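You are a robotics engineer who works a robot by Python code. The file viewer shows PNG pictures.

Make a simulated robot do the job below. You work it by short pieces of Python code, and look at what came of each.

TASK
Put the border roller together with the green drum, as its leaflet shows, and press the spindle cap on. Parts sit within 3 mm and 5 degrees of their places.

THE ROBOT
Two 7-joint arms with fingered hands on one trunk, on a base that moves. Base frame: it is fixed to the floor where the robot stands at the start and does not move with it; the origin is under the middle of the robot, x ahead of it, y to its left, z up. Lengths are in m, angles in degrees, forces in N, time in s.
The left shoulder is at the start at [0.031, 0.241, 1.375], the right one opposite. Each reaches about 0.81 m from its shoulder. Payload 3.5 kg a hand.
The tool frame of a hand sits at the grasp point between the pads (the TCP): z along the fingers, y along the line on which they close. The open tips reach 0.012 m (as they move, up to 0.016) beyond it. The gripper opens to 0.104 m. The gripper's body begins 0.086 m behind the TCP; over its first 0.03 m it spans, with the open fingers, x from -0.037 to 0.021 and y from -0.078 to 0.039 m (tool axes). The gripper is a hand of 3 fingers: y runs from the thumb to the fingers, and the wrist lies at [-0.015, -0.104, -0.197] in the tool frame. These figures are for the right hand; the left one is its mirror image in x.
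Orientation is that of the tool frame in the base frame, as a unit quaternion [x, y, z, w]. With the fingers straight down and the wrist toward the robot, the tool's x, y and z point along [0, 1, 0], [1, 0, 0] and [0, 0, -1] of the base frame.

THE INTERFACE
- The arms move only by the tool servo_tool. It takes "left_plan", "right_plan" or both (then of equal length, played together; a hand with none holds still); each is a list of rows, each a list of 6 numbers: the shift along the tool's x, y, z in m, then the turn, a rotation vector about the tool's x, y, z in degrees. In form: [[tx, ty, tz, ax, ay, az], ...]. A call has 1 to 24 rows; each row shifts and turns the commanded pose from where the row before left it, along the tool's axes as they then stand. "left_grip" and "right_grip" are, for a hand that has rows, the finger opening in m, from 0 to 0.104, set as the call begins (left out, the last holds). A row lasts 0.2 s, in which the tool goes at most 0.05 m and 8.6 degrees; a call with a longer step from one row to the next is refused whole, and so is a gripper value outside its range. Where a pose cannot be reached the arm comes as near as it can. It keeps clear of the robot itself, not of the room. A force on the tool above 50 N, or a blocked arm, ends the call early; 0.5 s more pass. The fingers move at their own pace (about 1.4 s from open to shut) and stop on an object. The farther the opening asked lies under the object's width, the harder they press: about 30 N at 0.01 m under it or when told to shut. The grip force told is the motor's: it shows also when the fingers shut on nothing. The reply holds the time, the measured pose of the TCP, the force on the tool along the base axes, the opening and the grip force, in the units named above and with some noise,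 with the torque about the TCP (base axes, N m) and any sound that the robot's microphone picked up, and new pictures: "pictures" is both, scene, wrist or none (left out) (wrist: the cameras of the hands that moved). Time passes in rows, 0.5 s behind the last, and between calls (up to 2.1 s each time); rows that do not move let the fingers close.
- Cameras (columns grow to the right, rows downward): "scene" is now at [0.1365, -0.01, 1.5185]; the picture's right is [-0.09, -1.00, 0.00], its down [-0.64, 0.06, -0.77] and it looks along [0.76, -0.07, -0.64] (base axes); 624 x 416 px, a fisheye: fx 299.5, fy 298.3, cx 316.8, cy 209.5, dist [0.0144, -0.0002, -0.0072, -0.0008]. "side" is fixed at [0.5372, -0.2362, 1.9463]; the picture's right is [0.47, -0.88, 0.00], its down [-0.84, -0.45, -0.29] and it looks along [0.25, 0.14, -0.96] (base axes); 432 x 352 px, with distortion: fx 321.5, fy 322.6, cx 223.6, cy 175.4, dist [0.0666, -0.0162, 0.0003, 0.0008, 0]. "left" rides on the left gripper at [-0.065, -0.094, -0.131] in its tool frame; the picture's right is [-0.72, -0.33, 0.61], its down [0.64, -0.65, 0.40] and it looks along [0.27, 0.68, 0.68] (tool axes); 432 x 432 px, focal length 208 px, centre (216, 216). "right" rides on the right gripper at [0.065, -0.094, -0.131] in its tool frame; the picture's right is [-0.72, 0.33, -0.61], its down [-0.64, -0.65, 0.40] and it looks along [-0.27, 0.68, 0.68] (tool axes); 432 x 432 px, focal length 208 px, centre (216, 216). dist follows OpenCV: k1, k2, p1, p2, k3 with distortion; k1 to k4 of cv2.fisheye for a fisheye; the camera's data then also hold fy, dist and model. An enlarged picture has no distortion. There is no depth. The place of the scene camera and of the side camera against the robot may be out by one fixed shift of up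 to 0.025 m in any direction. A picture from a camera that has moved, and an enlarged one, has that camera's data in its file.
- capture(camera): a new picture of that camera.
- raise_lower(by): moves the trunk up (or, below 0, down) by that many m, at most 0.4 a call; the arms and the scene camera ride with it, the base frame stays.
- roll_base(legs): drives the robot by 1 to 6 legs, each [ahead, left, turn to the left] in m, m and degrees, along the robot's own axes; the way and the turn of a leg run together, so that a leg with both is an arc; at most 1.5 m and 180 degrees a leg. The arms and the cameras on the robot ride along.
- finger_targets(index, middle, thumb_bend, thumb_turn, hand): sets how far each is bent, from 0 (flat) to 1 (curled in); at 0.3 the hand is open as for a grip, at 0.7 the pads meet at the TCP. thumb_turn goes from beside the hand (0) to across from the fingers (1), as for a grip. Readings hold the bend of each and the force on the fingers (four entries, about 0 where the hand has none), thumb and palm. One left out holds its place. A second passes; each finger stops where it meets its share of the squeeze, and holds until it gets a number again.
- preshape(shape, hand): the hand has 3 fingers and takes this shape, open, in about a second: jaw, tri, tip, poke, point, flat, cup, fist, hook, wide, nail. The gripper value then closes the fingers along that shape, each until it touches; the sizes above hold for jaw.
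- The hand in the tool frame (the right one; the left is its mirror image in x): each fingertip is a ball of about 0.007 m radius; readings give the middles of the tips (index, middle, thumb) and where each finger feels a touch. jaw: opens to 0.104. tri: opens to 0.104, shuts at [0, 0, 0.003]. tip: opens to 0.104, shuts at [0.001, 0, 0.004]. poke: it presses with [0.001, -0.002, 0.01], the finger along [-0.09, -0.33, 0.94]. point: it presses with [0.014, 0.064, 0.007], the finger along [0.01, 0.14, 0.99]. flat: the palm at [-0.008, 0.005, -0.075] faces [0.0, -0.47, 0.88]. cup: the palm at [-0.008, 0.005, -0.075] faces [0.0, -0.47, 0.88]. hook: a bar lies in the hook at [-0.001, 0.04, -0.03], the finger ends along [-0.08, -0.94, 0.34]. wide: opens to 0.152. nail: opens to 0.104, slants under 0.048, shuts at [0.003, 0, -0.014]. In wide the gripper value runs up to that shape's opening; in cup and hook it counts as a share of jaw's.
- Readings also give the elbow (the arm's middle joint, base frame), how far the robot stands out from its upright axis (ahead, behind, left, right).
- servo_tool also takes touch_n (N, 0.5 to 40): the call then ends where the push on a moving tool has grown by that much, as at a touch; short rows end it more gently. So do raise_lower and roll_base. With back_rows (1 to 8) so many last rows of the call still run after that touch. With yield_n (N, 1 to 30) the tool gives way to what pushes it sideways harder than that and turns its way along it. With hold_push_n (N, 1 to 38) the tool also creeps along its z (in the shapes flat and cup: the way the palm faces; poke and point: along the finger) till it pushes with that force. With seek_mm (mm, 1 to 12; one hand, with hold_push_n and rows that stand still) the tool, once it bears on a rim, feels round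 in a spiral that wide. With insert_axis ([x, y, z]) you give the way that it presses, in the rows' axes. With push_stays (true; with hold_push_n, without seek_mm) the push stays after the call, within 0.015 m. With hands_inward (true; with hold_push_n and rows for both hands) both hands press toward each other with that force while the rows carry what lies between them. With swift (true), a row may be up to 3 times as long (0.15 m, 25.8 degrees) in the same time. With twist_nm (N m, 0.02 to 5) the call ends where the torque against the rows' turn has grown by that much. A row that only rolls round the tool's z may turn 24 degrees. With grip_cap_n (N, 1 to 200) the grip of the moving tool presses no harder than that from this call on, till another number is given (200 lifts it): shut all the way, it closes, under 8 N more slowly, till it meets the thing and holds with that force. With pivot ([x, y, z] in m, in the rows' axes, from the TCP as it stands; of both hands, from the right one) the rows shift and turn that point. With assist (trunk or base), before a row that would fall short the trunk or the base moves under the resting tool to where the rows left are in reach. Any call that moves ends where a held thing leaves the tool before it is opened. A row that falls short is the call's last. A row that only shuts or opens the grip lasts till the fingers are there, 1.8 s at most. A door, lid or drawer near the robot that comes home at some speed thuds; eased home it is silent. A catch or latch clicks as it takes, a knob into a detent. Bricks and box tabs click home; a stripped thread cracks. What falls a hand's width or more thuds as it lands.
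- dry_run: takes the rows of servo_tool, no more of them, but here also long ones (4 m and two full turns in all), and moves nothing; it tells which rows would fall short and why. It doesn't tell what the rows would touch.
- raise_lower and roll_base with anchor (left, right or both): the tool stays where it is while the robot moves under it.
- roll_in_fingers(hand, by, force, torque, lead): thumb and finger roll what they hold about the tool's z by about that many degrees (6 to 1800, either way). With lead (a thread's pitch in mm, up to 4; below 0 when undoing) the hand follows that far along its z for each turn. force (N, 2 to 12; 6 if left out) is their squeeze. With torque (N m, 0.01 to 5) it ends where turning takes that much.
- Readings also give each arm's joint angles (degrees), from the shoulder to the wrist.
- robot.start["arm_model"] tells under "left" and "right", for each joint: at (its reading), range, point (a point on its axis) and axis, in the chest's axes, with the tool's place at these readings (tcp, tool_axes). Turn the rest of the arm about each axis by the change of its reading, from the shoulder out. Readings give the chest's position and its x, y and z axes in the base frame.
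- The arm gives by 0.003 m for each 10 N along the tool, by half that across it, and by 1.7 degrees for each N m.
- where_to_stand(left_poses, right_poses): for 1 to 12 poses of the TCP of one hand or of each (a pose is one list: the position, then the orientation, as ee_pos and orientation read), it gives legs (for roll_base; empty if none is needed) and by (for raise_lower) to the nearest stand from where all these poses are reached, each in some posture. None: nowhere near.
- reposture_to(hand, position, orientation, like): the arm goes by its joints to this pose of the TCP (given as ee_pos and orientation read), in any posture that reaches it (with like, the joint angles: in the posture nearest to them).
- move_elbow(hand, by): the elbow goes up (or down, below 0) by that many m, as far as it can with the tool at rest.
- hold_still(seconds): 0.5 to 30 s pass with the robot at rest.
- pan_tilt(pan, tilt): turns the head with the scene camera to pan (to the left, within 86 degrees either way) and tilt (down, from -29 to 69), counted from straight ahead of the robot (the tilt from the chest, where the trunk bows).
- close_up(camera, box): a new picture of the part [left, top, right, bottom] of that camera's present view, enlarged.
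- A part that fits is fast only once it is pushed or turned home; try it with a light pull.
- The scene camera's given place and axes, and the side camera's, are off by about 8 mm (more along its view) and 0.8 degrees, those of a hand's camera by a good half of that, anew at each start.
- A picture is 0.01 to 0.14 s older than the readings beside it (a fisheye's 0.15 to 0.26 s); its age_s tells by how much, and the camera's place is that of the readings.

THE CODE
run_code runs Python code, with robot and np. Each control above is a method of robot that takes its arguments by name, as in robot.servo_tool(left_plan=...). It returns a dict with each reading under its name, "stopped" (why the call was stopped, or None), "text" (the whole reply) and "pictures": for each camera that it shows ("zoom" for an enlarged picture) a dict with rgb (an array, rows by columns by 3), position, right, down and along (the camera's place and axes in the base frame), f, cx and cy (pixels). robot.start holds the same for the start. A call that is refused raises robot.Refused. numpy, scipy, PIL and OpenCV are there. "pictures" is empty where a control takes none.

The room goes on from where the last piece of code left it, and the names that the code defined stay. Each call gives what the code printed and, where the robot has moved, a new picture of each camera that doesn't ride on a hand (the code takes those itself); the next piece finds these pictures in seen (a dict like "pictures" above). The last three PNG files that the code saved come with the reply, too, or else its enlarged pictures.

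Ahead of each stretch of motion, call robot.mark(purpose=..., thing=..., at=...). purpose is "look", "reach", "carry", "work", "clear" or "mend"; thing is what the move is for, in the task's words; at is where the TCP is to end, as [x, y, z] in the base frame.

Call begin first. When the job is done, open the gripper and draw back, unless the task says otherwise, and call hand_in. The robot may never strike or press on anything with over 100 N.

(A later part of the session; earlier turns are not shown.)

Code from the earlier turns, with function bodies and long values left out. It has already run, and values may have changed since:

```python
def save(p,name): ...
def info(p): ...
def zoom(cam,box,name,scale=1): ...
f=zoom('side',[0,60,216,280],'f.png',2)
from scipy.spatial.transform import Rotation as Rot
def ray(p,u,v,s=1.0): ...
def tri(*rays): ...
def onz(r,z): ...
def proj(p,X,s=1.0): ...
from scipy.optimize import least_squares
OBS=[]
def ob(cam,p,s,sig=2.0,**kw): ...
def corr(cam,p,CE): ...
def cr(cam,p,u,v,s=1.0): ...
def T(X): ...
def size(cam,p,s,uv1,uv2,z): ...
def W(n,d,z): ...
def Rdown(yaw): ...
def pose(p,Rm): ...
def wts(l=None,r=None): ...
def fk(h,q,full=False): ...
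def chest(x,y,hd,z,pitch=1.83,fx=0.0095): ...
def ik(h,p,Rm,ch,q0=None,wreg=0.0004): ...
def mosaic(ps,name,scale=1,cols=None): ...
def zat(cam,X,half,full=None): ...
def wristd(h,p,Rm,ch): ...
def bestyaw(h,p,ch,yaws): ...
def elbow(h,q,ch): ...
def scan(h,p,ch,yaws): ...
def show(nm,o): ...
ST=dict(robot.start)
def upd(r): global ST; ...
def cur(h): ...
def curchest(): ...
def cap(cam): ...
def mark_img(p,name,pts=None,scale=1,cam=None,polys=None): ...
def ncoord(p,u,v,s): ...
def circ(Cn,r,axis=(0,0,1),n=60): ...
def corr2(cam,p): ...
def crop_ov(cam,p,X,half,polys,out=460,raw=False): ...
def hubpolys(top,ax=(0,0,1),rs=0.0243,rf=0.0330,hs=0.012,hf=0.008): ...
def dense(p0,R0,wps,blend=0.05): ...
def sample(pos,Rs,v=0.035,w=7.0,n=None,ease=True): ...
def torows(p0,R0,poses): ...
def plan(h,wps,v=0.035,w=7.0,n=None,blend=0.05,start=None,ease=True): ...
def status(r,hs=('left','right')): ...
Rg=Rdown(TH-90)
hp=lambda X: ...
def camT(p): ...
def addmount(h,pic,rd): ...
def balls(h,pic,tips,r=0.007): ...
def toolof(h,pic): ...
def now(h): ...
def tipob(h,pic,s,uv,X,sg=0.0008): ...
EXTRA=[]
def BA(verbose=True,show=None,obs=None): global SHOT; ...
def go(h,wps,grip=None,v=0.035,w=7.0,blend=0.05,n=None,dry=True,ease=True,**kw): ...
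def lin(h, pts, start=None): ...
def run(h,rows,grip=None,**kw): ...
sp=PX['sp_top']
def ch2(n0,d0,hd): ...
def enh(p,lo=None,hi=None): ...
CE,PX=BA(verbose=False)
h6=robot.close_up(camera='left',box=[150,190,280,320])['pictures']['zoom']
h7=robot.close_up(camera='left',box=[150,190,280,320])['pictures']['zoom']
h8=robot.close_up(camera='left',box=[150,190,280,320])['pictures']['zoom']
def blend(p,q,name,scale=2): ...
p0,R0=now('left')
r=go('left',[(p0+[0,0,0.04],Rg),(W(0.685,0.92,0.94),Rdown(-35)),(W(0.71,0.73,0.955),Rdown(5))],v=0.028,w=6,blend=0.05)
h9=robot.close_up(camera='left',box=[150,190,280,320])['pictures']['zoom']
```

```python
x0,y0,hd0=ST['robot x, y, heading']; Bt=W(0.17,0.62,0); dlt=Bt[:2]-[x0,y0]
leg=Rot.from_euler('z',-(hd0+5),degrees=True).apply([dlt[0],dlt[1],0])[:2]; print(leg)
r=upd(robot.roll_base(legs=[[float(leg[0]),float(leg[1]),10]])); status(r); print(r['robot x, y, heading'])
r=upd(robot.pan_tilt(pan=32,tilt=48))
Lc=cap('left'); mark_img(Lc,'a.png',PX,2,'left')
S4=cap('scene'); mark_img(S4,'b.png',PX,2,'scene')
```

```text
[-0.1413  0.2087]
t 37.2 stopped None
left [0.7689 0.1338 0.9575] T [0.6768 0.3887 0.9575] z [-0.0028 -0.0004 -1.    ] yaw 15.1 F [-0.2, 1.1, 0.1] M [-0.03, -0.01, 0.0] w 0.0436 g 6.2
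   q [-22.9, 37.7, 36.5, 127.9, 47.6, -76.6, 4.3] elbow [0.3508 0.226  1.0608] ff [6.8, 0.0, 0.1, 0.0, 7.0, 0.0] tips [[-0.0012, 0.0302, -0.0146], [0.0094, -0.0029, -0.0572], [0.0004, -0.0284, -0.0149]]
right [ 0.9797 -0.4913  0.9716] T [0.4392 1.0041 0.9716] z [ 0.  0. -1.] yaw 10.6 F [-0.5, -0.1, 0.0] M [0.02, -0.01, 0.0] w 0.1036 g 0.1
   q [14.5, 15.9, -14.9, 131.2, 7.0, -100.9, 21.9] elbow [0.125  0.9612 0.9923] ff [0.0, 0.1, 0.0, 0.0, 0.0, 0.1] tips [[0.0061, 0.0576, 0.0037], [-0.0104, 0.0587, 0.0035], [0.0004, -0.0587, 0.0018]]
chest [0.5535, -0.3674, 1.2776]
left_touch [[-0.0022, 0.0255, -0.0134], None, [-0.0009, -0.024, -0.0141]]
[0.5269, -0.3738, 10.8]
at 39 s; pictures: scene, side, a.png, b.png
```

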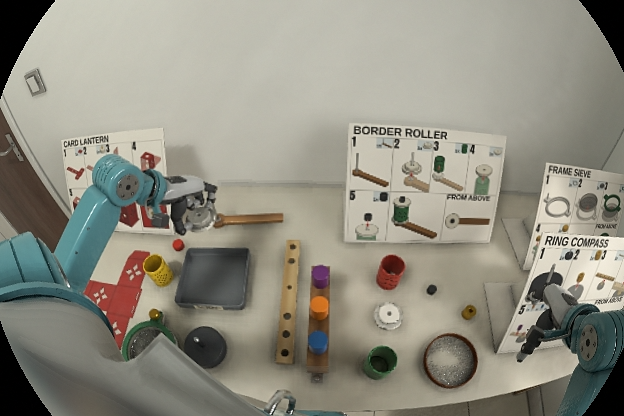

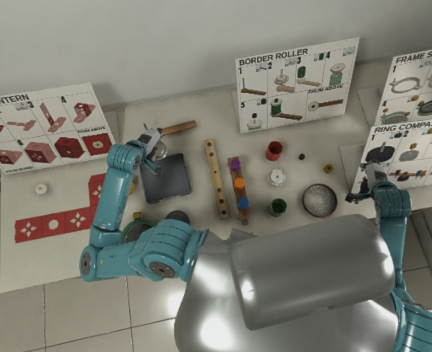

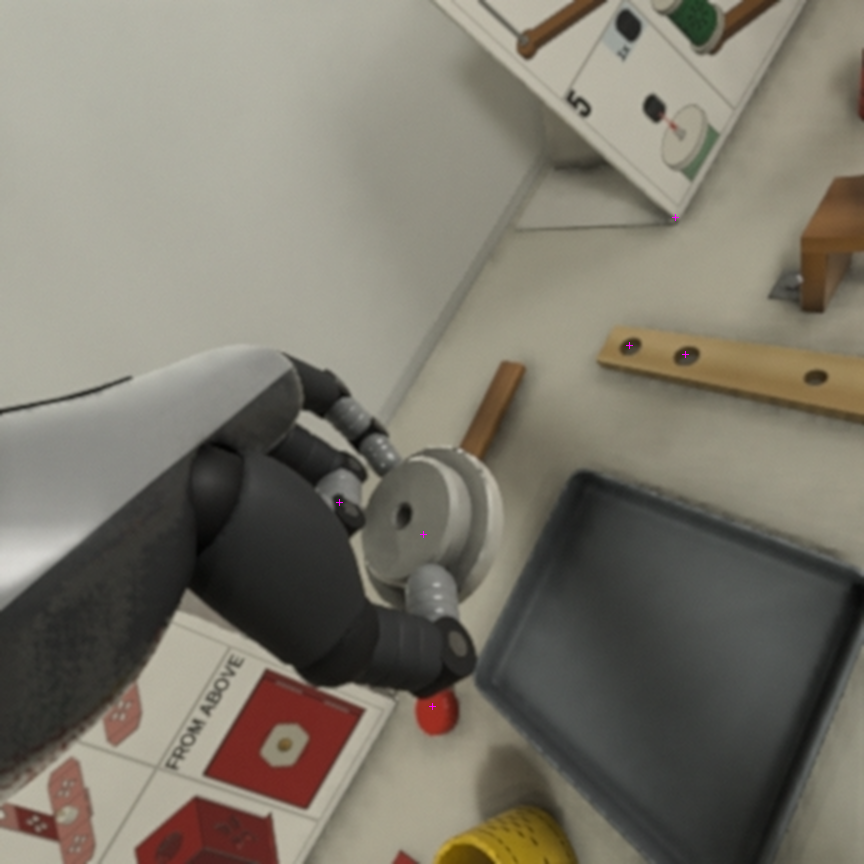

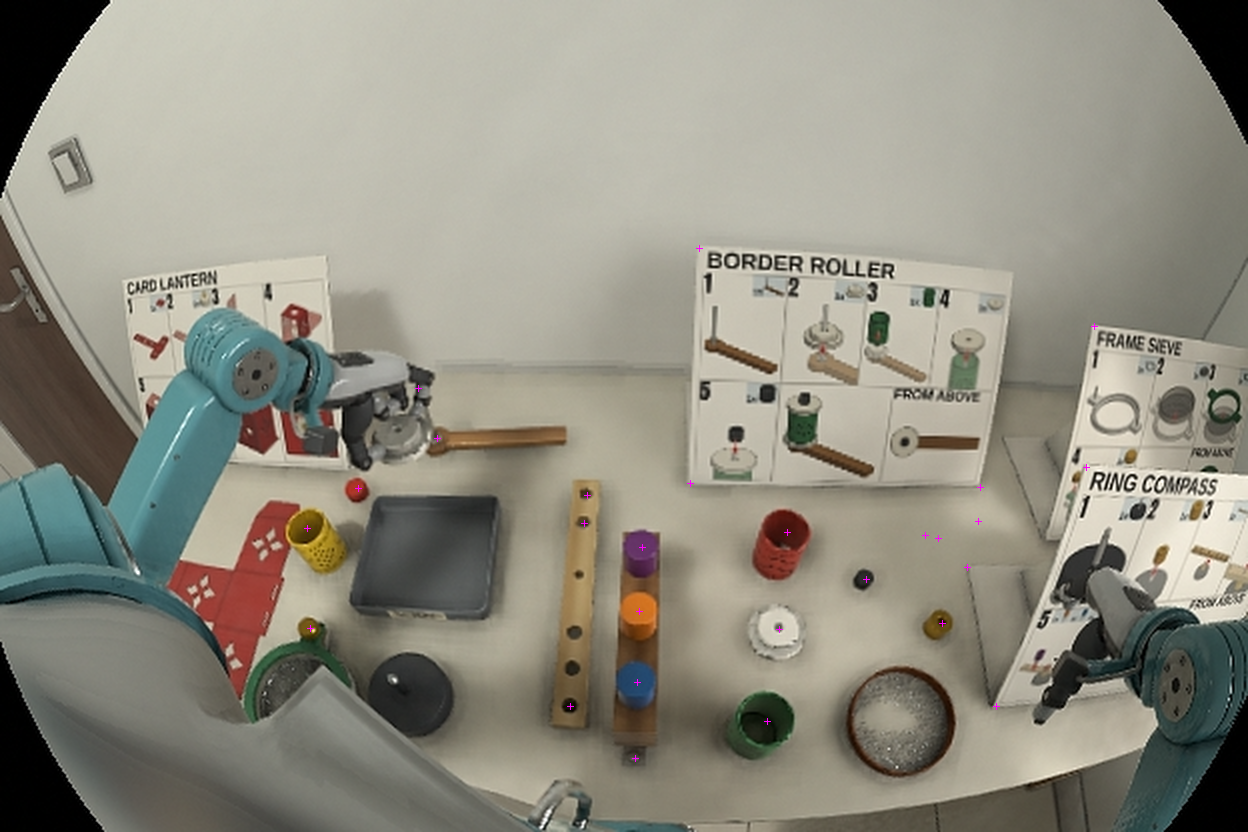

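```python
s9=zoom('scene',[355,245,485,385],'a.png',1.5)
s10=zoom('scene',[170,170,300,300],'b.png',1.5)
l10=zoom('left',[285,70,425,210],'c.png',2)
h10=robot.close_up(camera='left',box=[165,205,265,305])['pictures']['zoom']
```

```text
at 39 s; pictures: a.png, b.png, c.png
```

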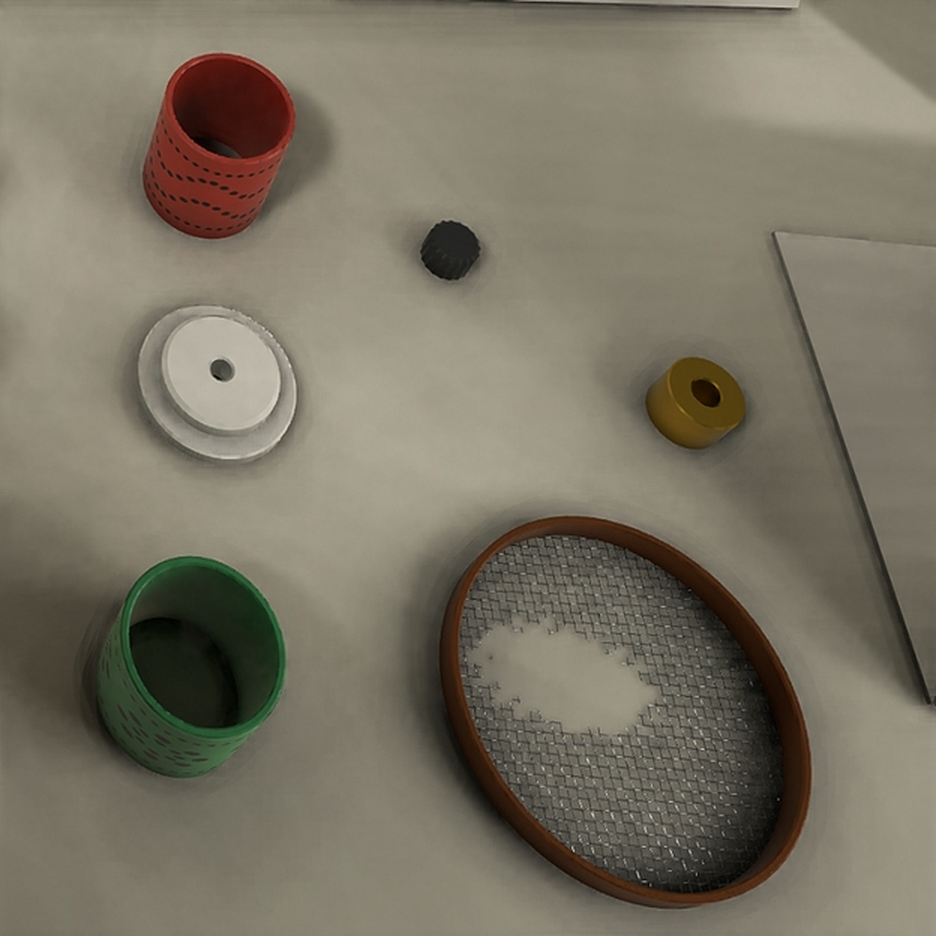

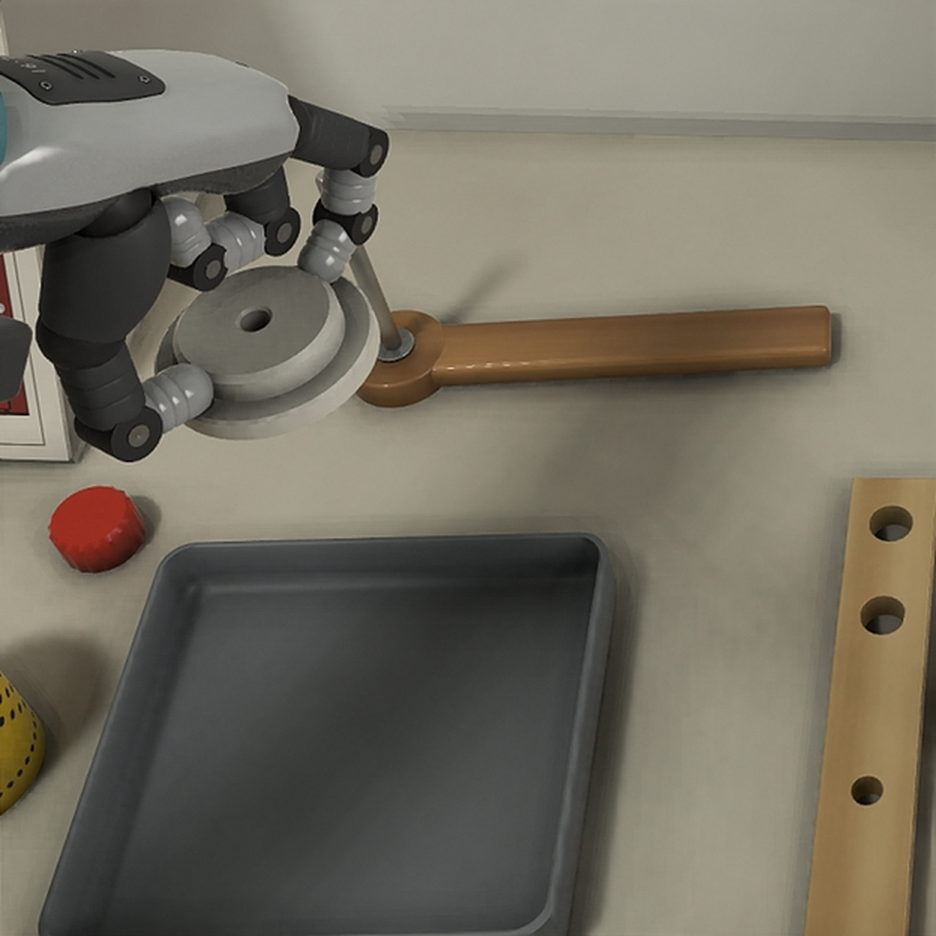

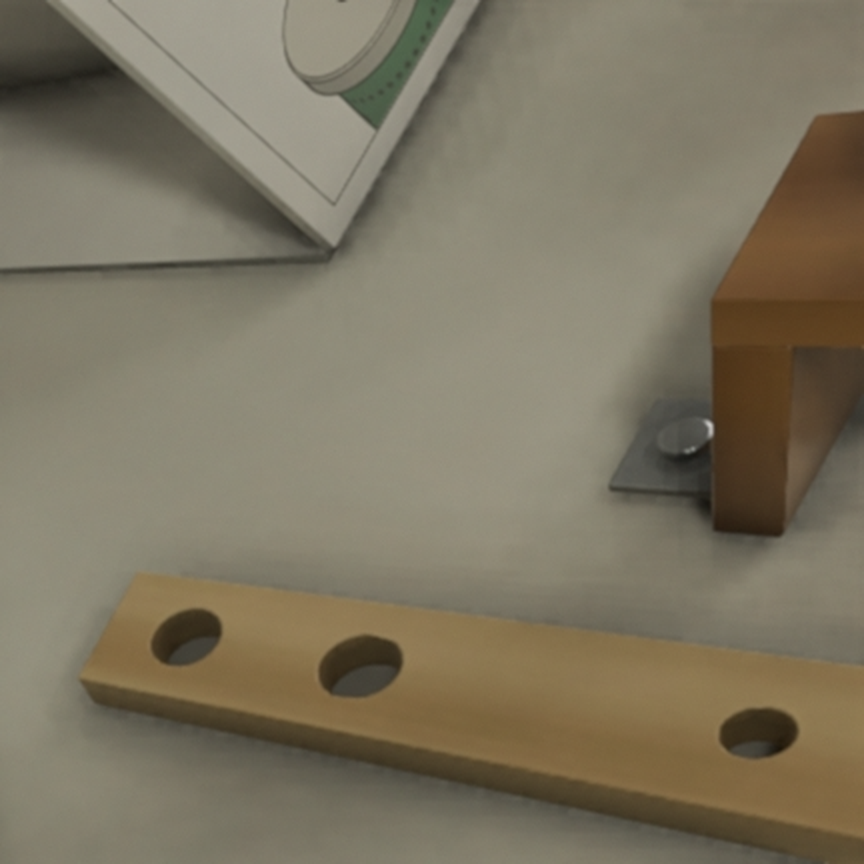

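```python
ob('scene',s9,1.5,hubA=(222,369),cap=(454,243),brass=(706,393),lc1=(774,232),lb2=(799,8))
ob('scene',s9,1.5,sig=3,red=(229,108),green=(203,643))
ob('scene',s10,1.5,sp_base=(393,344),h1=(891,523),h2=(882,615),h3=(867,790),redcap=(92,520),hubH1=(256,319))
ob('left',l10,2,sig=3,h1=(187,636),h2=(361,665),h3=(759,732))
ob('side',f,2,h3=(675,355))
ob('left',h9,2,sig=3,dummy=(0,0)); OBS.pop()
hh=robot.close_up(camera='left',box=[150,190,280,320])['pictures']['zoom']
ob('left',hh,2,sig=3,hubH1=(339,451))
CE,PX=BA(show=['sp_top','sp_base','hubH1','hubA','green','cap'])
from scipy.ndimage import map_coordinates, gaussian_filter
def gray(p,sg=0.8): return gaussian_filter(np.asarray(p['rgb']).astype(float).mean(2),sg)
def edgefit(views,circles,C0,a0,dims0,free,iters=(5,3,2,2),sigC=0.01,siga=0.3,thr=1.0,prior=None):
    # views: list of (q(corrected pic), gray, weight, maskfn); circles(dims)-> list of (r,depth,vis) vis: 'all'|'front'|'back'
    C=np.array(C0,float);a=np.array(a0,float);dims=dict(dims0)
    for rng in iters:
        u=np.cross(a,[1,0,0] if abs(a[0])<.9 else [0,1,0]);u/=np.linalg.norm(u);v=np.cross(a,u); M=[]
        for vi,(q,G,wt,mask) in enumerate(views):
            for ci,(r_,dp,vis) in enumerate(circles(dims)):
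                t=np.linspace(0,2*np.pi,int(max(24,r_*4000)),endpoint=False); rad=np.cos(t)[:,None]*u+np.sin(t)[:,None]*v
                P=C-a*dp+r_*rad; vd=q['position']-P; vd/=np.linalg.norm(vd,axis=1)[:,None]
                vp=vd-np.outer(vd@a,a); vp/=np.linalg.norm(vp,axis=1)[:,None]; cs_=(rad*vp).sum(1)
                ok={'all':cs_>-2,'front':cs_>0.15,'wide':cs_>-0.45}[vis]
                uv=proj(q,P); tg=proj(q,P+1e-4*np.cross(a,rad))-uv; tg/=np.linalg.norm(tg,axis=1)[:,None]; nr=np.stack([tg[:,1],-tg[:,0]],1)
                s=np.arange(-rng-1,rng+1.01,0.25)
                for k in np.where(ok)[0]:
                    if not(8<uv[k,0]<G.shape[1]-8 and 8<uv[k,1]<G.shape[0]-8) or (mask and mask(uv[k])): continue
                    I=np.mean([map_coordinates(G,[uv[k,1]+s*nr[k,1]+o*tg[k,1],uv[k,0]+s*nr[k,0]+o*tg[k,0]],order=1) for o in(-1.5,0,1.5)],0)
                    g_=np.abs(I[4:]-I[:-4]); ss=s[2:-2]; j=np.argmax(g_*np.exp(-0.5*(ss/(rng*1.2))**2))
                    if g_[j]>thr and 0<j<len(g_)-1: M.append((vi,ci,t[k],uv[k]+ss[j]*nr[k],nr[k],wt))
        vi_=np.array([m[0] for m in M]);ci_=np.array([m[1] for m in M]);t_=np.array([m[2] for m in M]);e_=np.array([m[3] for m in M]);n_=np.array([m[4] for m in M]);w_=np.array([m[5] for m in M])
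        def unpack(x):
            Rr=Rot.from_rotvec(x[3]*u+x[4]*v).as_matrix(); dd=dict(dims)
            for i,k in enumerate(free): dd[k]=dims[k]+x[5+i]
            return C+x[:3],Rr,dd
        def res(x):
            Cn,Rr,dd=unpack(x); cc=np.array([c_[:2] for c_ in circles(dd)])[ci_]
            P=Cn+(-np.outer(cc[:,1],a)+cc[:,:1]*(np.cos(t_)[:,None]*u+np.sin(t_)[:,None]*v))@Rr.T; r=np.zeros(len(M))
            for vi,vw in enumerate(views):
                m=vi_==vi
                if m.any(): r[m]=((proj(vw[0],P[m])-e_[m])*n_[m]).sum(1)*w_[m]
            return np.concatenate([r,(Cn-C0)/sigC,(Rr@a-a0)/siga,[(dd[k]-dims0[k])/0.001 for k in free]])
        sol=least_squares(res,np.zeros(5+len(free)),loss='cauchy',f_scale=0.7,x_scale=[.001]*3+[.02]*2+[.001]*len(free))
        C,Rr,dims=unpack(sol.x); a=Rr@a
    print('n',len(M),'med',np.median(np.abs(sol.fun[:len(M)])).round(2),{k:round(v_,4) for k,v_ in dims.items()})
    return C,a,dims
HD=dict(rs=0.0243,c=0.002,cr=0.002,rh=0.0053,rf=0.033,cf=0.001,hs=0.010,hf=0.008)
def hubcirc(D): return [(D['rs']-D['cr'],0,'all'),(D['rs'],D['c'],'wide'),(D['rh'],0,'all'),(D['rf']-D['cf'],D['hs'],'front'),(D['rf'],D['hs']+D['cf'],'front'),(D['rf'],D['hs']+D['hf'],'front'),(D['rs'],D['hs'],'front')]
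def polys(circles,D,C,a): return [circ(C-a*dp,r_,a,50 if r_>0.01 else 16) for r_,dp,_ in circles(D)]
s11=zat('scene',PX['hubH1'],20)
views=[(corr2('left',h10),gray(h10),1,None),(corr2('scene',s11),gray(s11),1,None)]
C,a,D=edgefit(views,hubcirc,PX['hubH1'],np.array([0,0,1.]),HD,list(HD))
p,Rm=toolof('left',h10); print(C,a,'tool',Rm.T@(C-p),Rm.T@a)
mosaic([crop_ov('left',h10,C,190,polys(hubcirc,D,C,a),690),crop_ov('scene',s11,C,160,polys(hubcirc,D,C,a),690)],'m.png')
```

```text
scene [-0.0136  0.1387  0.8477] [-0.0005  0.0004 -0.0016] sd [0.08 0.09 0.07] [0.0017 0.0029 0.0031]
side [-0.1754 -0.1346 -0.24  ] [-0.0008 -0.0006 -0.0008] sd [0.14 0.13 0.07] [0.0029 0.0029 0.004 ]
left [-0.0117  0.5201  0.2947] [ 0.0034 -0.0056  0.0029] sd [0.07 0.09 0.07] [0.0006 0.0006 0.0011]
right [-0.3353  0.0135 -0.1348] [ 0.0013 -0.0027 -0.0033] sd [0.13 0.1  0.12] [0.0014 0.0016 0.0016]
shift [ 0.0037 -0.0076  0.0072]
cap [ 1.0531 -0.3023  0.796 ] [0.0009 0.0007 0.0015] [0.6166 0.9057 0.796 ]
green [ 0.8251 -0.3059  0.8484] [0.0011 0.0008 0.0015] [0.4389 0.7627 0.8484]
hubA [ 0.9336 -0.2552  0.7993] [0.0008 0.0006 0.0011] [0.5547 0.7931 0.7993]
hubH1 [0.7704 0.1345 0.9739] [0.0018 0.0026 0.0032] [0.6784 0.3891 0.9739]
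sp_base [0.8501 0.2545 0.7968] [0.0013 0.0008 0.0017] [0.8164 0.3478 0.7968]
sp_top [0.8502 0.2545 0.8972] [0.0013 0.0008 0.0016] [0.8165 0.3478 0.8972]
rms 0.47268135147190243 cost 45.131475390010365 [('scene', 'fstl', array([-0.6, -2.5]))]
extra [ 0.2 -0.6  0.1 -0.2 -0.6  0.1  0.2  0.6 -0.3  0.2  0.   0.2  0.1  0. ] shot rms 0.38797318815797827
n 622 med 0.26 {'rs': np.float64(0.0243), 'c': np.float64(0.0021), 'cr': np.float64(0.002), 'rh': np.float64(0.0054), 'rf': np.float64(0.0327), 'cf': np.float64(0.001), 'hs': np.float64(0.0098), 'hf': np.float64(0.0079)}
[0.7696 0.1334 0.9753] [0.0144 0.0241 0.9996] tool [-0.0013 -0.0002 -0.018 ] [ 0.0208  0.0159 -0.9997]
at 39 s; pictures: m.png
```

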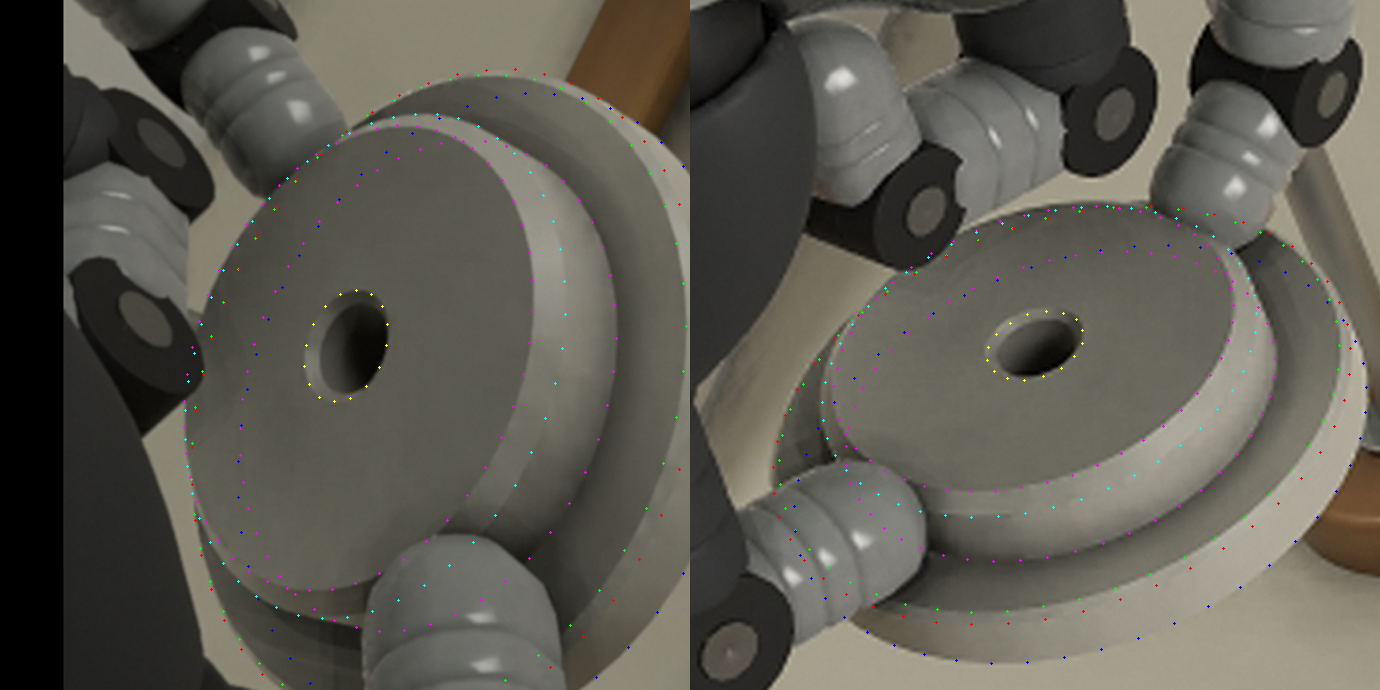

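```python
HD=dict(D); Ct=Rm.T@(C-p); at=Rm.T@a
def level(R0,at,up=(0,0,1)):
    v=R0@at; ax=np.cross(v,up); ang=np.arctan2(np.linalg.norm(ax),v@up)
    return Rot.from_rotvec(ax/np.linalg.norm(ax)*ang).as_matrix()@R0
Rs=level(Rdown(15),at); Bt_=Ct-at*0.018
sp=PX['sp_top']
tgt=sp+[0,0,0.055]-Rs@Bt_; print(tgt)
r=go('left',[(tgt,Rs)],v=0.03)
s12=zat('scene',sp,20); h11=robot.close_up(camera='left',box=[175,215,305,345])['pictures']['zoom']; d1=zat('side',sp,20)
mark_img(s12,'a.png',PX,1.5,'scene'); mark_img(h11,'b.png',PX,2,'left'); mark_img(d1,'c.png',PX,2,'side')
```

```text
[0.8502 0.2563 0.9522]
t 40.4 stopped None
left [0.85   0.2555 0.9535] T [0.8169 0.347  0.9535] z [ 0.0102  0.0199 -0.9997] yaw 14.9 F [0.1, 0.1, -1.7] M [0.0, -0.03, 0.0] w 0.0436 g 6.1
   q [0.6, 51.2, 22.3, 92.7, 54.8, -67.5, -8.4] elbow [0.4558 0.2326 1.0938] ff [6.6, 0.0, 0.0, 0.1, 6.6, 0.0] tips [[-0.0012, 0.0302, -0.0146], [0.0094, -0.0029, -0.0572], [0.0004, -0.0284, -0.0149]]
chest [0.5535, -0.3673, 1.2776]
left_touch [[-0.0015, 0.0246, -0.0138], None, [-0.0007, -0.0241, -0.0144]]
left joints allow a turn about the tool's z of [90.0, -170.0]
   now [0.8522 0.2566 0.9539] err [0.0019 0.0003 0.0017] rot err [-0.16 -0.14 -0.05] rows 7
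at 40 s; pictures: scene, side, a.png, b.png, c.png
```

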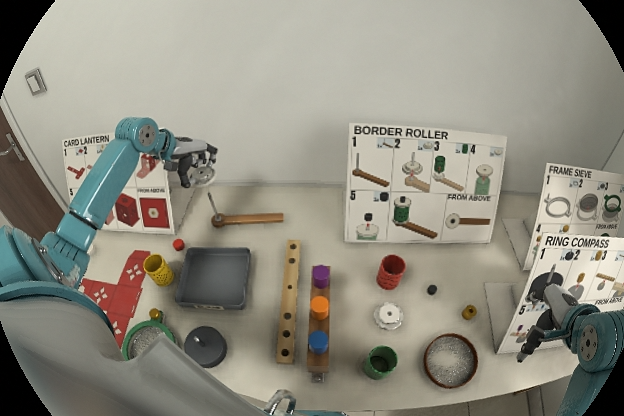

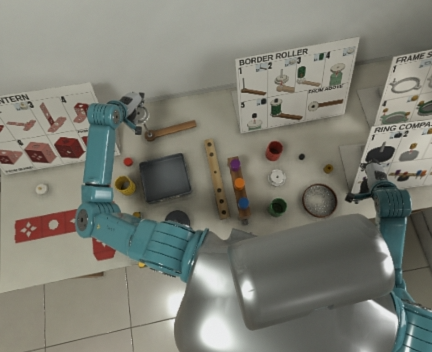

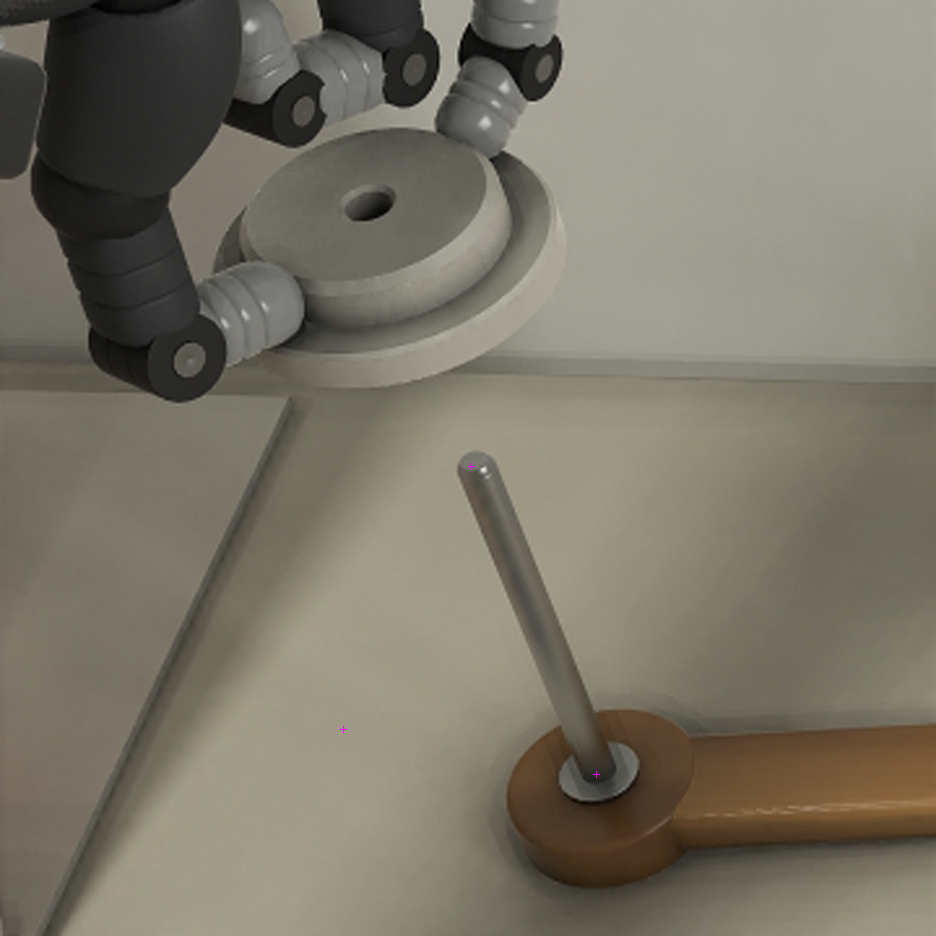

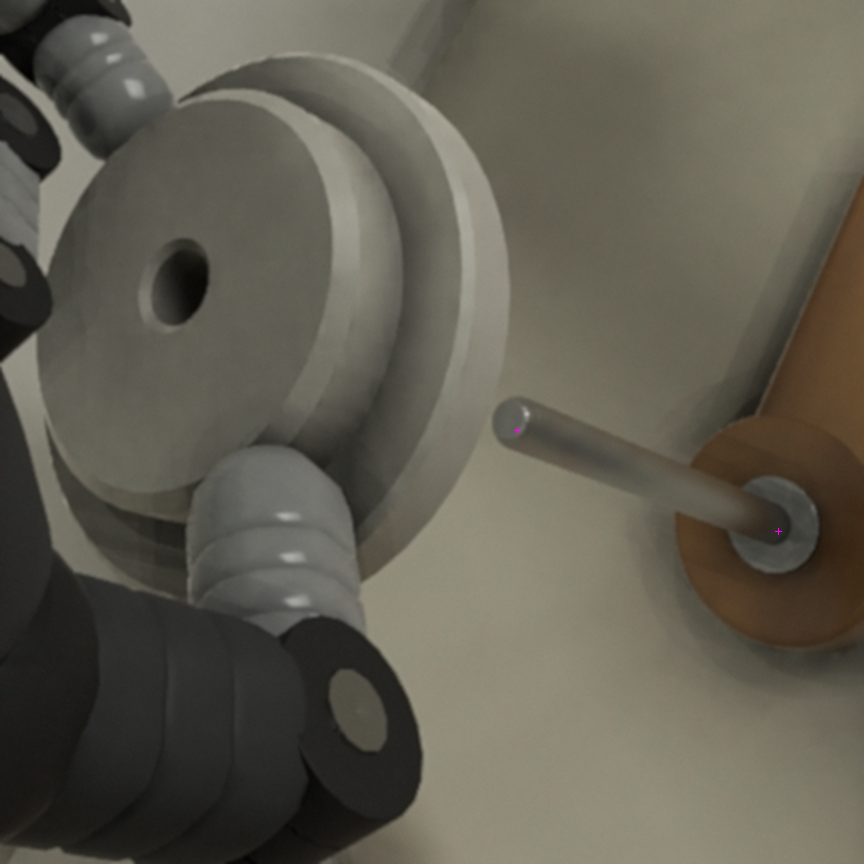

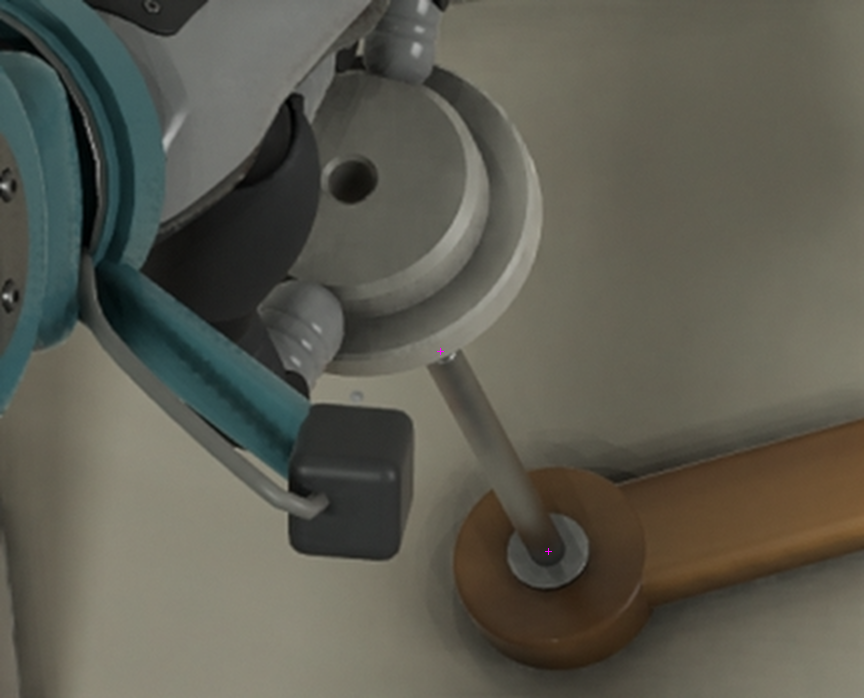

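```python
ob('scene',s12,1.5,sp_top=(477,462),sp_base=(599,772),hubH2=(368,203))
ob('left',h11,2,sp_top=(511,417),sp_base=(773,524),hubH2=(174,285))
ob('side',d1,2,sp_base=(548,550),hubH2=(349,179))
p,Rm=toolof('left',h11)
EXTRA.append(lambda X,P=p+Rm@Ct:list((X['hubH2']-P)/0.001))
CE,PX=BA(show=['sp_top','sp_base','hubH2'])
views=[(corr2('left',h11),gray(h11),1,None),(corr2('scene',s12),gray(s12),1,None),(corr2('side',d1),gray(d1),1,None)]
C,a,_=edgefit(views,hubcirc,PX['hubH2'],np.array([0,0,1.]),HD,[])
print(C,a,'tool',Rm.T@(C-p),Rm.T@a,'bottom - tip',C-a*0.018-PX['sp_top'])
for cam,pic,uv,s in [('scene',s12,(477,462),1.5),('left',h11,(511,417),2)]:
    print(cam,onz(ray(corr2(cam,pic),*uv,s),PX['sp_top'][2]))
```

```text
scene [0.021  0.082  0.9144] [ 0.0003  0.0001 -0.0025] sd [0.08 0.09 0.06] [0.0016 0.0029 0.0031]
side [-0.1144 -0.1853 -0.1764] [ 0.0002 -0.0001 -0.0011] sd [0.13 0.12 0.05] [0.0027 0.0027 0.0039]
left [0.0216 0.4405 0.3367] [ 0.0033 -0.0056  0.0023] sd [0.06 0.08 0.06] [0.0005 0.0005 0.0008]
right [-0.2817  0.0052 -0.0377] [ 0.0015 -0.0027 -0.0033] sd [0.13 0.1  0.11] [0.0013 0.0015 0.0013]
shift [ 0.0036 -0.0076  0.0072]
hubH2 [0.8517 0.2551 0.971 ] [0.0006 0.0007 0.0008] [0.818  0.3483 0.971 ]
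sp_base [0.851  0.2549 0.7979] [0.0007 0.0006 0.0012] [0.8173 0.348  0.7979]
sp_top [0.8514 0.2548 0.8982] [0.0007 0.0006 0.0011] [0.8176 0.3484 0.8982]
rms 0.515164882597705 cost 53.96641781254421 [('scene', 'fstl', array([-0.6, -2.6])), ('scene', 'hubH2', array([0. , 2.7]))]
extra [ 0.6 -0.5  0.1  0.3 -0.5  0.1  0.4  0.4 -0.2  0.2 -0.   0.9 -0.2  0.  -0.3  0.2 -0.9] shot rms 0.4158316561623825
n 812 med 0.4 {'rs': np.float64(0.0243), 'c': np.float64(0.0021), 'cr': np.float64(0.002), 'rh': np.float64(0.0054), 'rf': np.float64(0.0327), 'cf': np.float64(0.001), 'hs': np.float64(0.0098), 'hf': np.float64(0.0079)}
[0.8515 0.2547 0.9718] [-0.0047 -0.0021  1.    ] tool [-0.0014 -0.0008 -0.0179] [ 0.0167  0.0124 -0.9998] bottom - tip [ 0.0002 -0.0001  0.0557]
scene [0.8521 0.2553 0.8982]
left [0.8515 0.2546 0.8982]
at 40 s; pictures: none, as the robot has not moved
```

```python
Ct=np.array([-0.0013,-0.0005,-0.018]); at=np.array([0.018,0.014,-1]); at/=np.linalg.norm(at); Bt_=Ct-at*0.018
sp=PX['sp_top']; Rs=level(Rdown(15),at)
def tcp_for(gap,xy=None): 
    s_=sp.copy()
    if xy is not None: s_[:2]=xy
    return s_+[0,0,gap]-Rs@Bt_
r=go('left',[(tcp_for(0.007),Rs)],v=0.016)
s13=zat('scene',sp,20); h12=robot.close_up(camera='left',box=[175,215,305,345])['pictures']['zoom']; d2=zat('side',sp,20)
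p,Rm=toolof('left',h12)
views=[(corr2('left',h12),gray(h12),0.5,None),(corr2('scene',s13),gray(s13),1,None),(corr2('side',d2),gray(d2),1,None)]
C,a,_=edgefit(views,hubcirc,p+Rm@Ct,np.array([0,0,1.]),HD,[])
print(C,a,'bottom - tip',C-a*0.018-sp,'by tool',p+Rm@Bt_-sp)
mark_img(s13,'a.png',PX,1.5,'scene')
```

```text
t 41.8 stopped None
left [0.8499 0.2561 0.9034] T [0.8173 0.3464 0.9034] z [ 0.0075  0.0295 -0.9995] yaw 14.9 F [-0.9, -0.7, -0.2] M [0.0, -0.03, -0.04] w 0.0436 g 5.8
   q [0.4, 47.6, 19.1, 87.9, 52.4, -61.2, -11.8] elbow [0.4488 0.2422 1.0764] ff [6.6, 0.0, 0.0, 0.0, 6.6, 0.0] tips [[-0.0012, 0.0302, -0.0146], [0.0094, -0.0029, -0.0572], [0.0004, -0.0284, -0.0149]]
chest [0.5535, -0.3673, 1.2776]
left_touch [[-0.0009, 0.0255, -0.0145], None, [-0.0011, -0.0235, -0.0136]]
left joints allow a turn about the tool's z of [70.0, -160.0]
   now [0.85   0.2564 0.9038] err [-0.0018 -0.0001 -0.0014] rot err [ 0.29  0.15 -0.12] rows 5
n 826 med 0.55 {'rs': np.float64(0.0243), 'c': np.float64(0.0021), 'cr': np.float64(0.002), 'rh': np.float64(0.0054), 'rf': np.float64(0.0327), 'cf': np.float64(0.001), 'hs': np.float64(0.0098), 'hf': np.float64(0.0079)}
[0.8501 0.2548 0.9216] [ 0.0005 -0.0121  0.9999] bottom - tip [-0.0013  0.0002  0.0054] by tool [-0.0018 -0.0001  0.0056]
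at 42 s; pictures: scene, side, a.png
```

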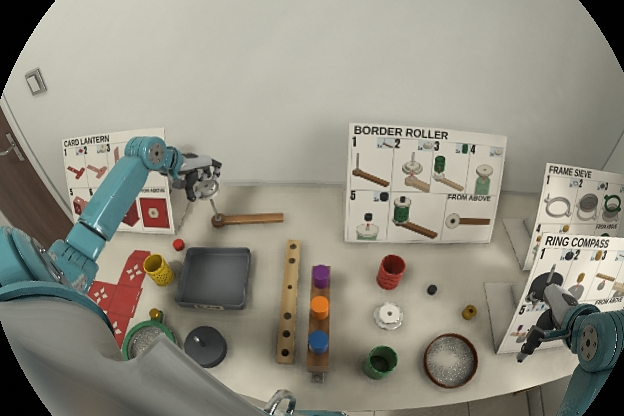

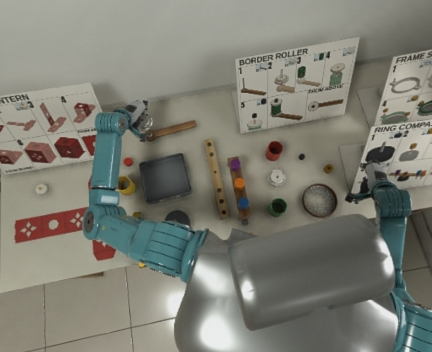

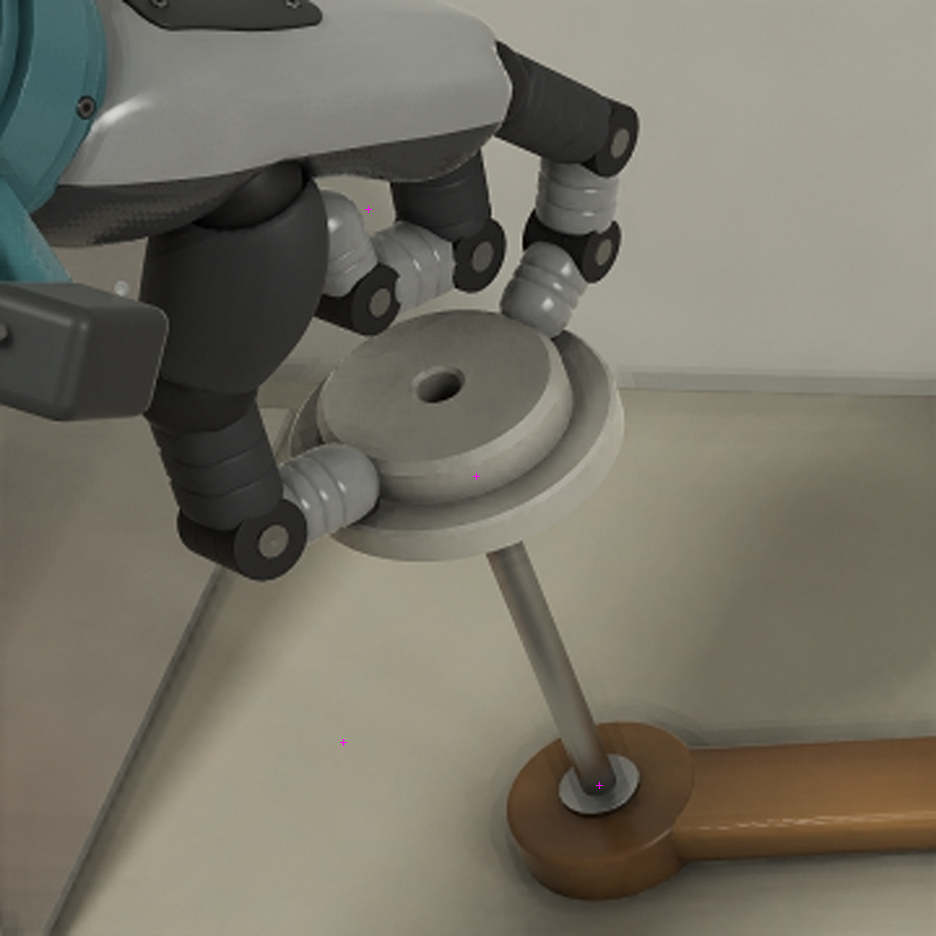

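```python
rows=lin('left',[(tcp_for(0.003)+[-0.0002,0,0],Rs,2),(tcp_for(-0.005)+[-0.0002,0,0],Rs,6),(tcp_for(-0.030)+[-0.0002,0,0],Rs,7)])
r=run('left',rows,touch_n=2.5)
s13=zat('scene',sp-[0,0,0.03],20); h12=robot.close_up(camera='left',box=[150,190,300,340])['pictures']['zoom']
mark_img(s13,'a.png',PX,1.5,'scene'); mark_img(h12,'b.png',PX,2,'left')
```

```text
t 45.2 stopped None
left [0.8518 0.2559 0.8679] T [0.8186 0.3478 0.8679] z [ 0.0102  0.0199 -0.9997] yaw 14.9 F [0.6, -0.2, -0.5] M [0.0, 0.02, -0.03] w 0.0436 g 5.9
   q [1.7, 45.1, 16.7, 82.5, 52.3, -56.5, -15.4] elbow [0.4481 0.2534 1.0662] ff [6.4, 0.0, 0.0, 0.1, 7.0, 0.0] tips [[-0.0012, 0.0302, -0.0146], [0.0094, -0.0029, -0.0572], [0.0004, -0.0284, -0.0149]]
chest [0.5535, -0.3673, 1.2776]
left_touch [[-0.0007, 0.025, -0.0144], None, [-0.0006, -0.0242, -0.0141]]
left joints allow a turn about the tool's z of [60.0, -150.0]
   now [0.8527 0.2571 0.8695] [ 0.0117  0.0205 -0.9997]
at 45 s; pictures: scene, side, a.png, b.png
```

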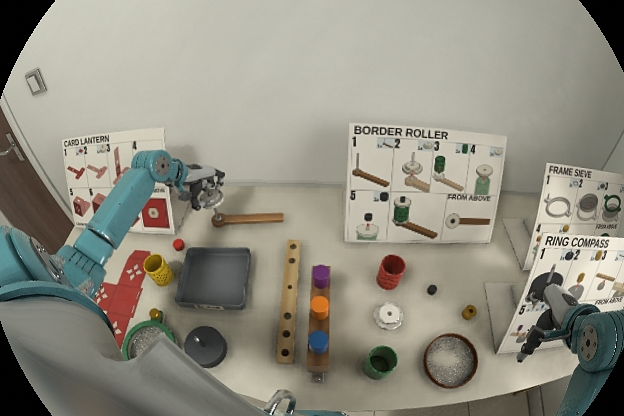

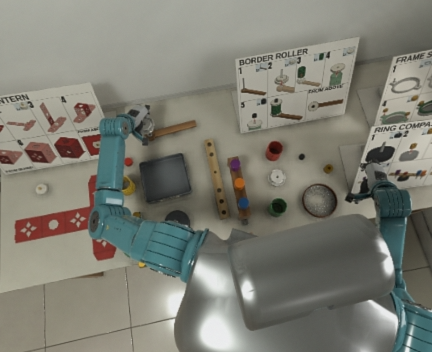

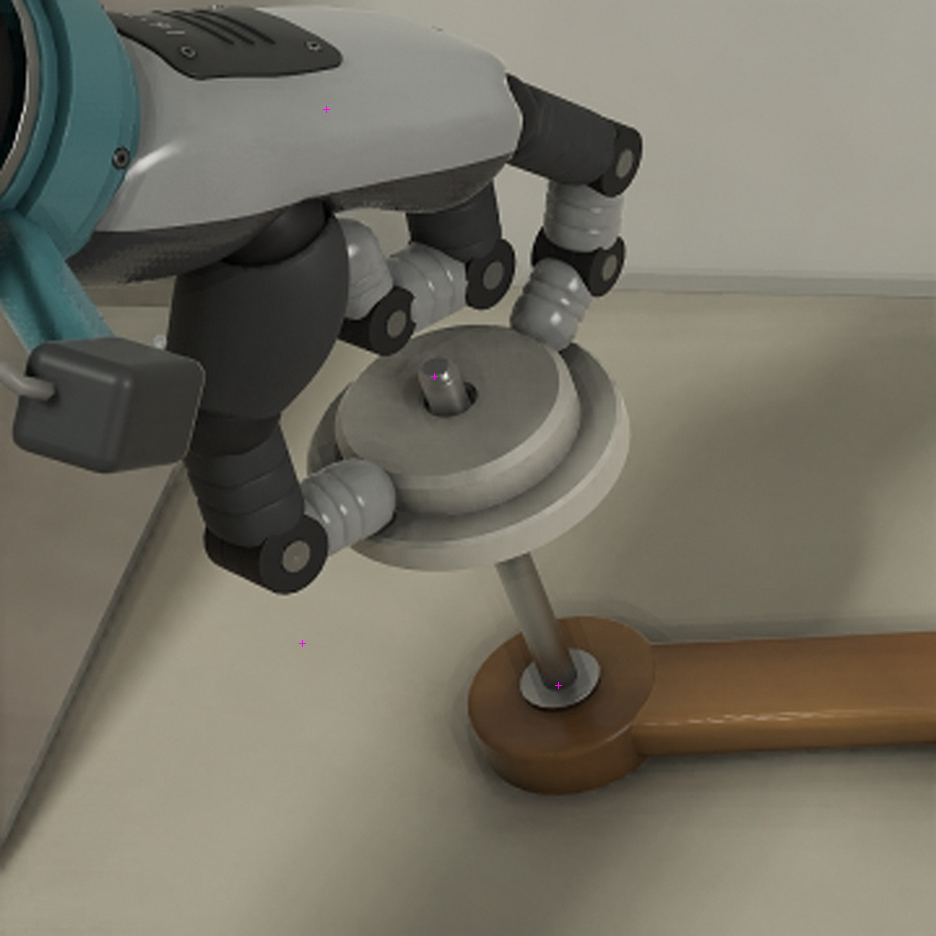

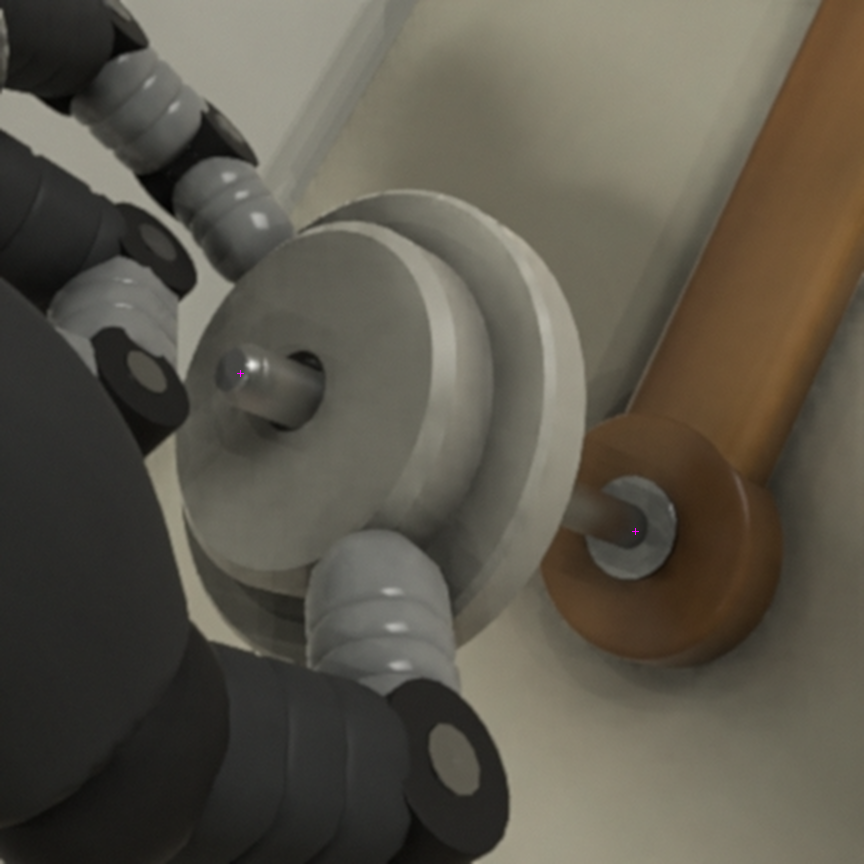

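```python
p,Rm=toolof('left',h12)
for nm,u1,u2 in [('dip',(396,328),(147,371)),('pip',(490,272),(157,239)),('tip',(436,368),(231,369))]:
    X,er=tri(ray(corr2('scene',s13),*u1,1.5),ray(corr2('left',h12),*u2,2)); print(nm,Rm.T@(X-p),er)
```

```text
dip [ 0.0028 -0.0023 -0.0416] [0.0007, 0.0007]
pip [ 0.0038  0.0251 -0.0324] [0.0015, 0.0015]
tip [ 0.0004  0.0011 -0.028 ] [0.0003, 0.0003]
at 45 s; pictures: none, as the robot has not moved
```

```python
G=PX['green']; Rd=Rdown(5)
p0,R0=now('left')
robot.mark(purpose='clear',thing='lower end disc on the spindle',at=[float(p0[0]),float(p0[1]),0.94])
rows=lin('left',[(p0+[0,0,0.0005],None,1),(p0+[0,0,0.006],None,1),(p0+[0,0,0.022],None,1),(p0+[0,0,0.045],None,1),(p0+[0,0,0.062],None,1)])
r=run('left',rows,grip=0.055); print(r['text'][-300:])
s14=zat('scene',sp-[0,0,0.05],20); h13=robot.close_up(camera='left',box=[175,215,325,365])['pictures']['zoom']
mark_img(s14,'a.png',PX,1.5,'scene'); mark_img(h13,'b.png',PX,2,'left')
```

```text
t 47.4 stopped None
left [0.8508 0.2558 0.931 ] T [0.8178 0.3472 0.931 ] z [ 0.0099  0.0227 -0.9997] yaw 14.9 F [0.6, -0.6, 0.3] M [0.03, -0.01, -0.02] w 0.0549 g 0.0
   q [0.6, 49.7, 20.5, 90.3, 53.9, -64.3, -9.9] elbow [0.456  0.2355 1.0872] ff [0.0, 0.1, 0.1, 0.0, 0.0, 0.0] tips [[0.0007, 0.0335, -0.0095], [0.0088, -0.004, -0.0459], [0.0002, -0.0352, -0.0097]]
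chest [0.5534, -0.3674, 1.2776]
left joints allow a turn about the tool's z of [80.0, -160.0]
   now [0.8516 0.2574 0.9313] [ 0.0129  0.021  -0.9997]
, -160.0]
trunk travel left (down, up): [-0.371, 0.383]
robot x, y, heading: [0.5267, -0.3735, 10.8]
stands out: [0.503, 0.24, 0.607, 0.379]
chest position: [0.5534, -0.3674, 1.2776]
chest axes: [[0.9799, 0.1839, -0.0775], [-0.1844, 0.9828, 0.0], [0.0761, 0.0143, 0.997]]
head pan, tilt: [32.0, 48.0]
at 47 s; pictures: scene, side, a.png, b.png
```

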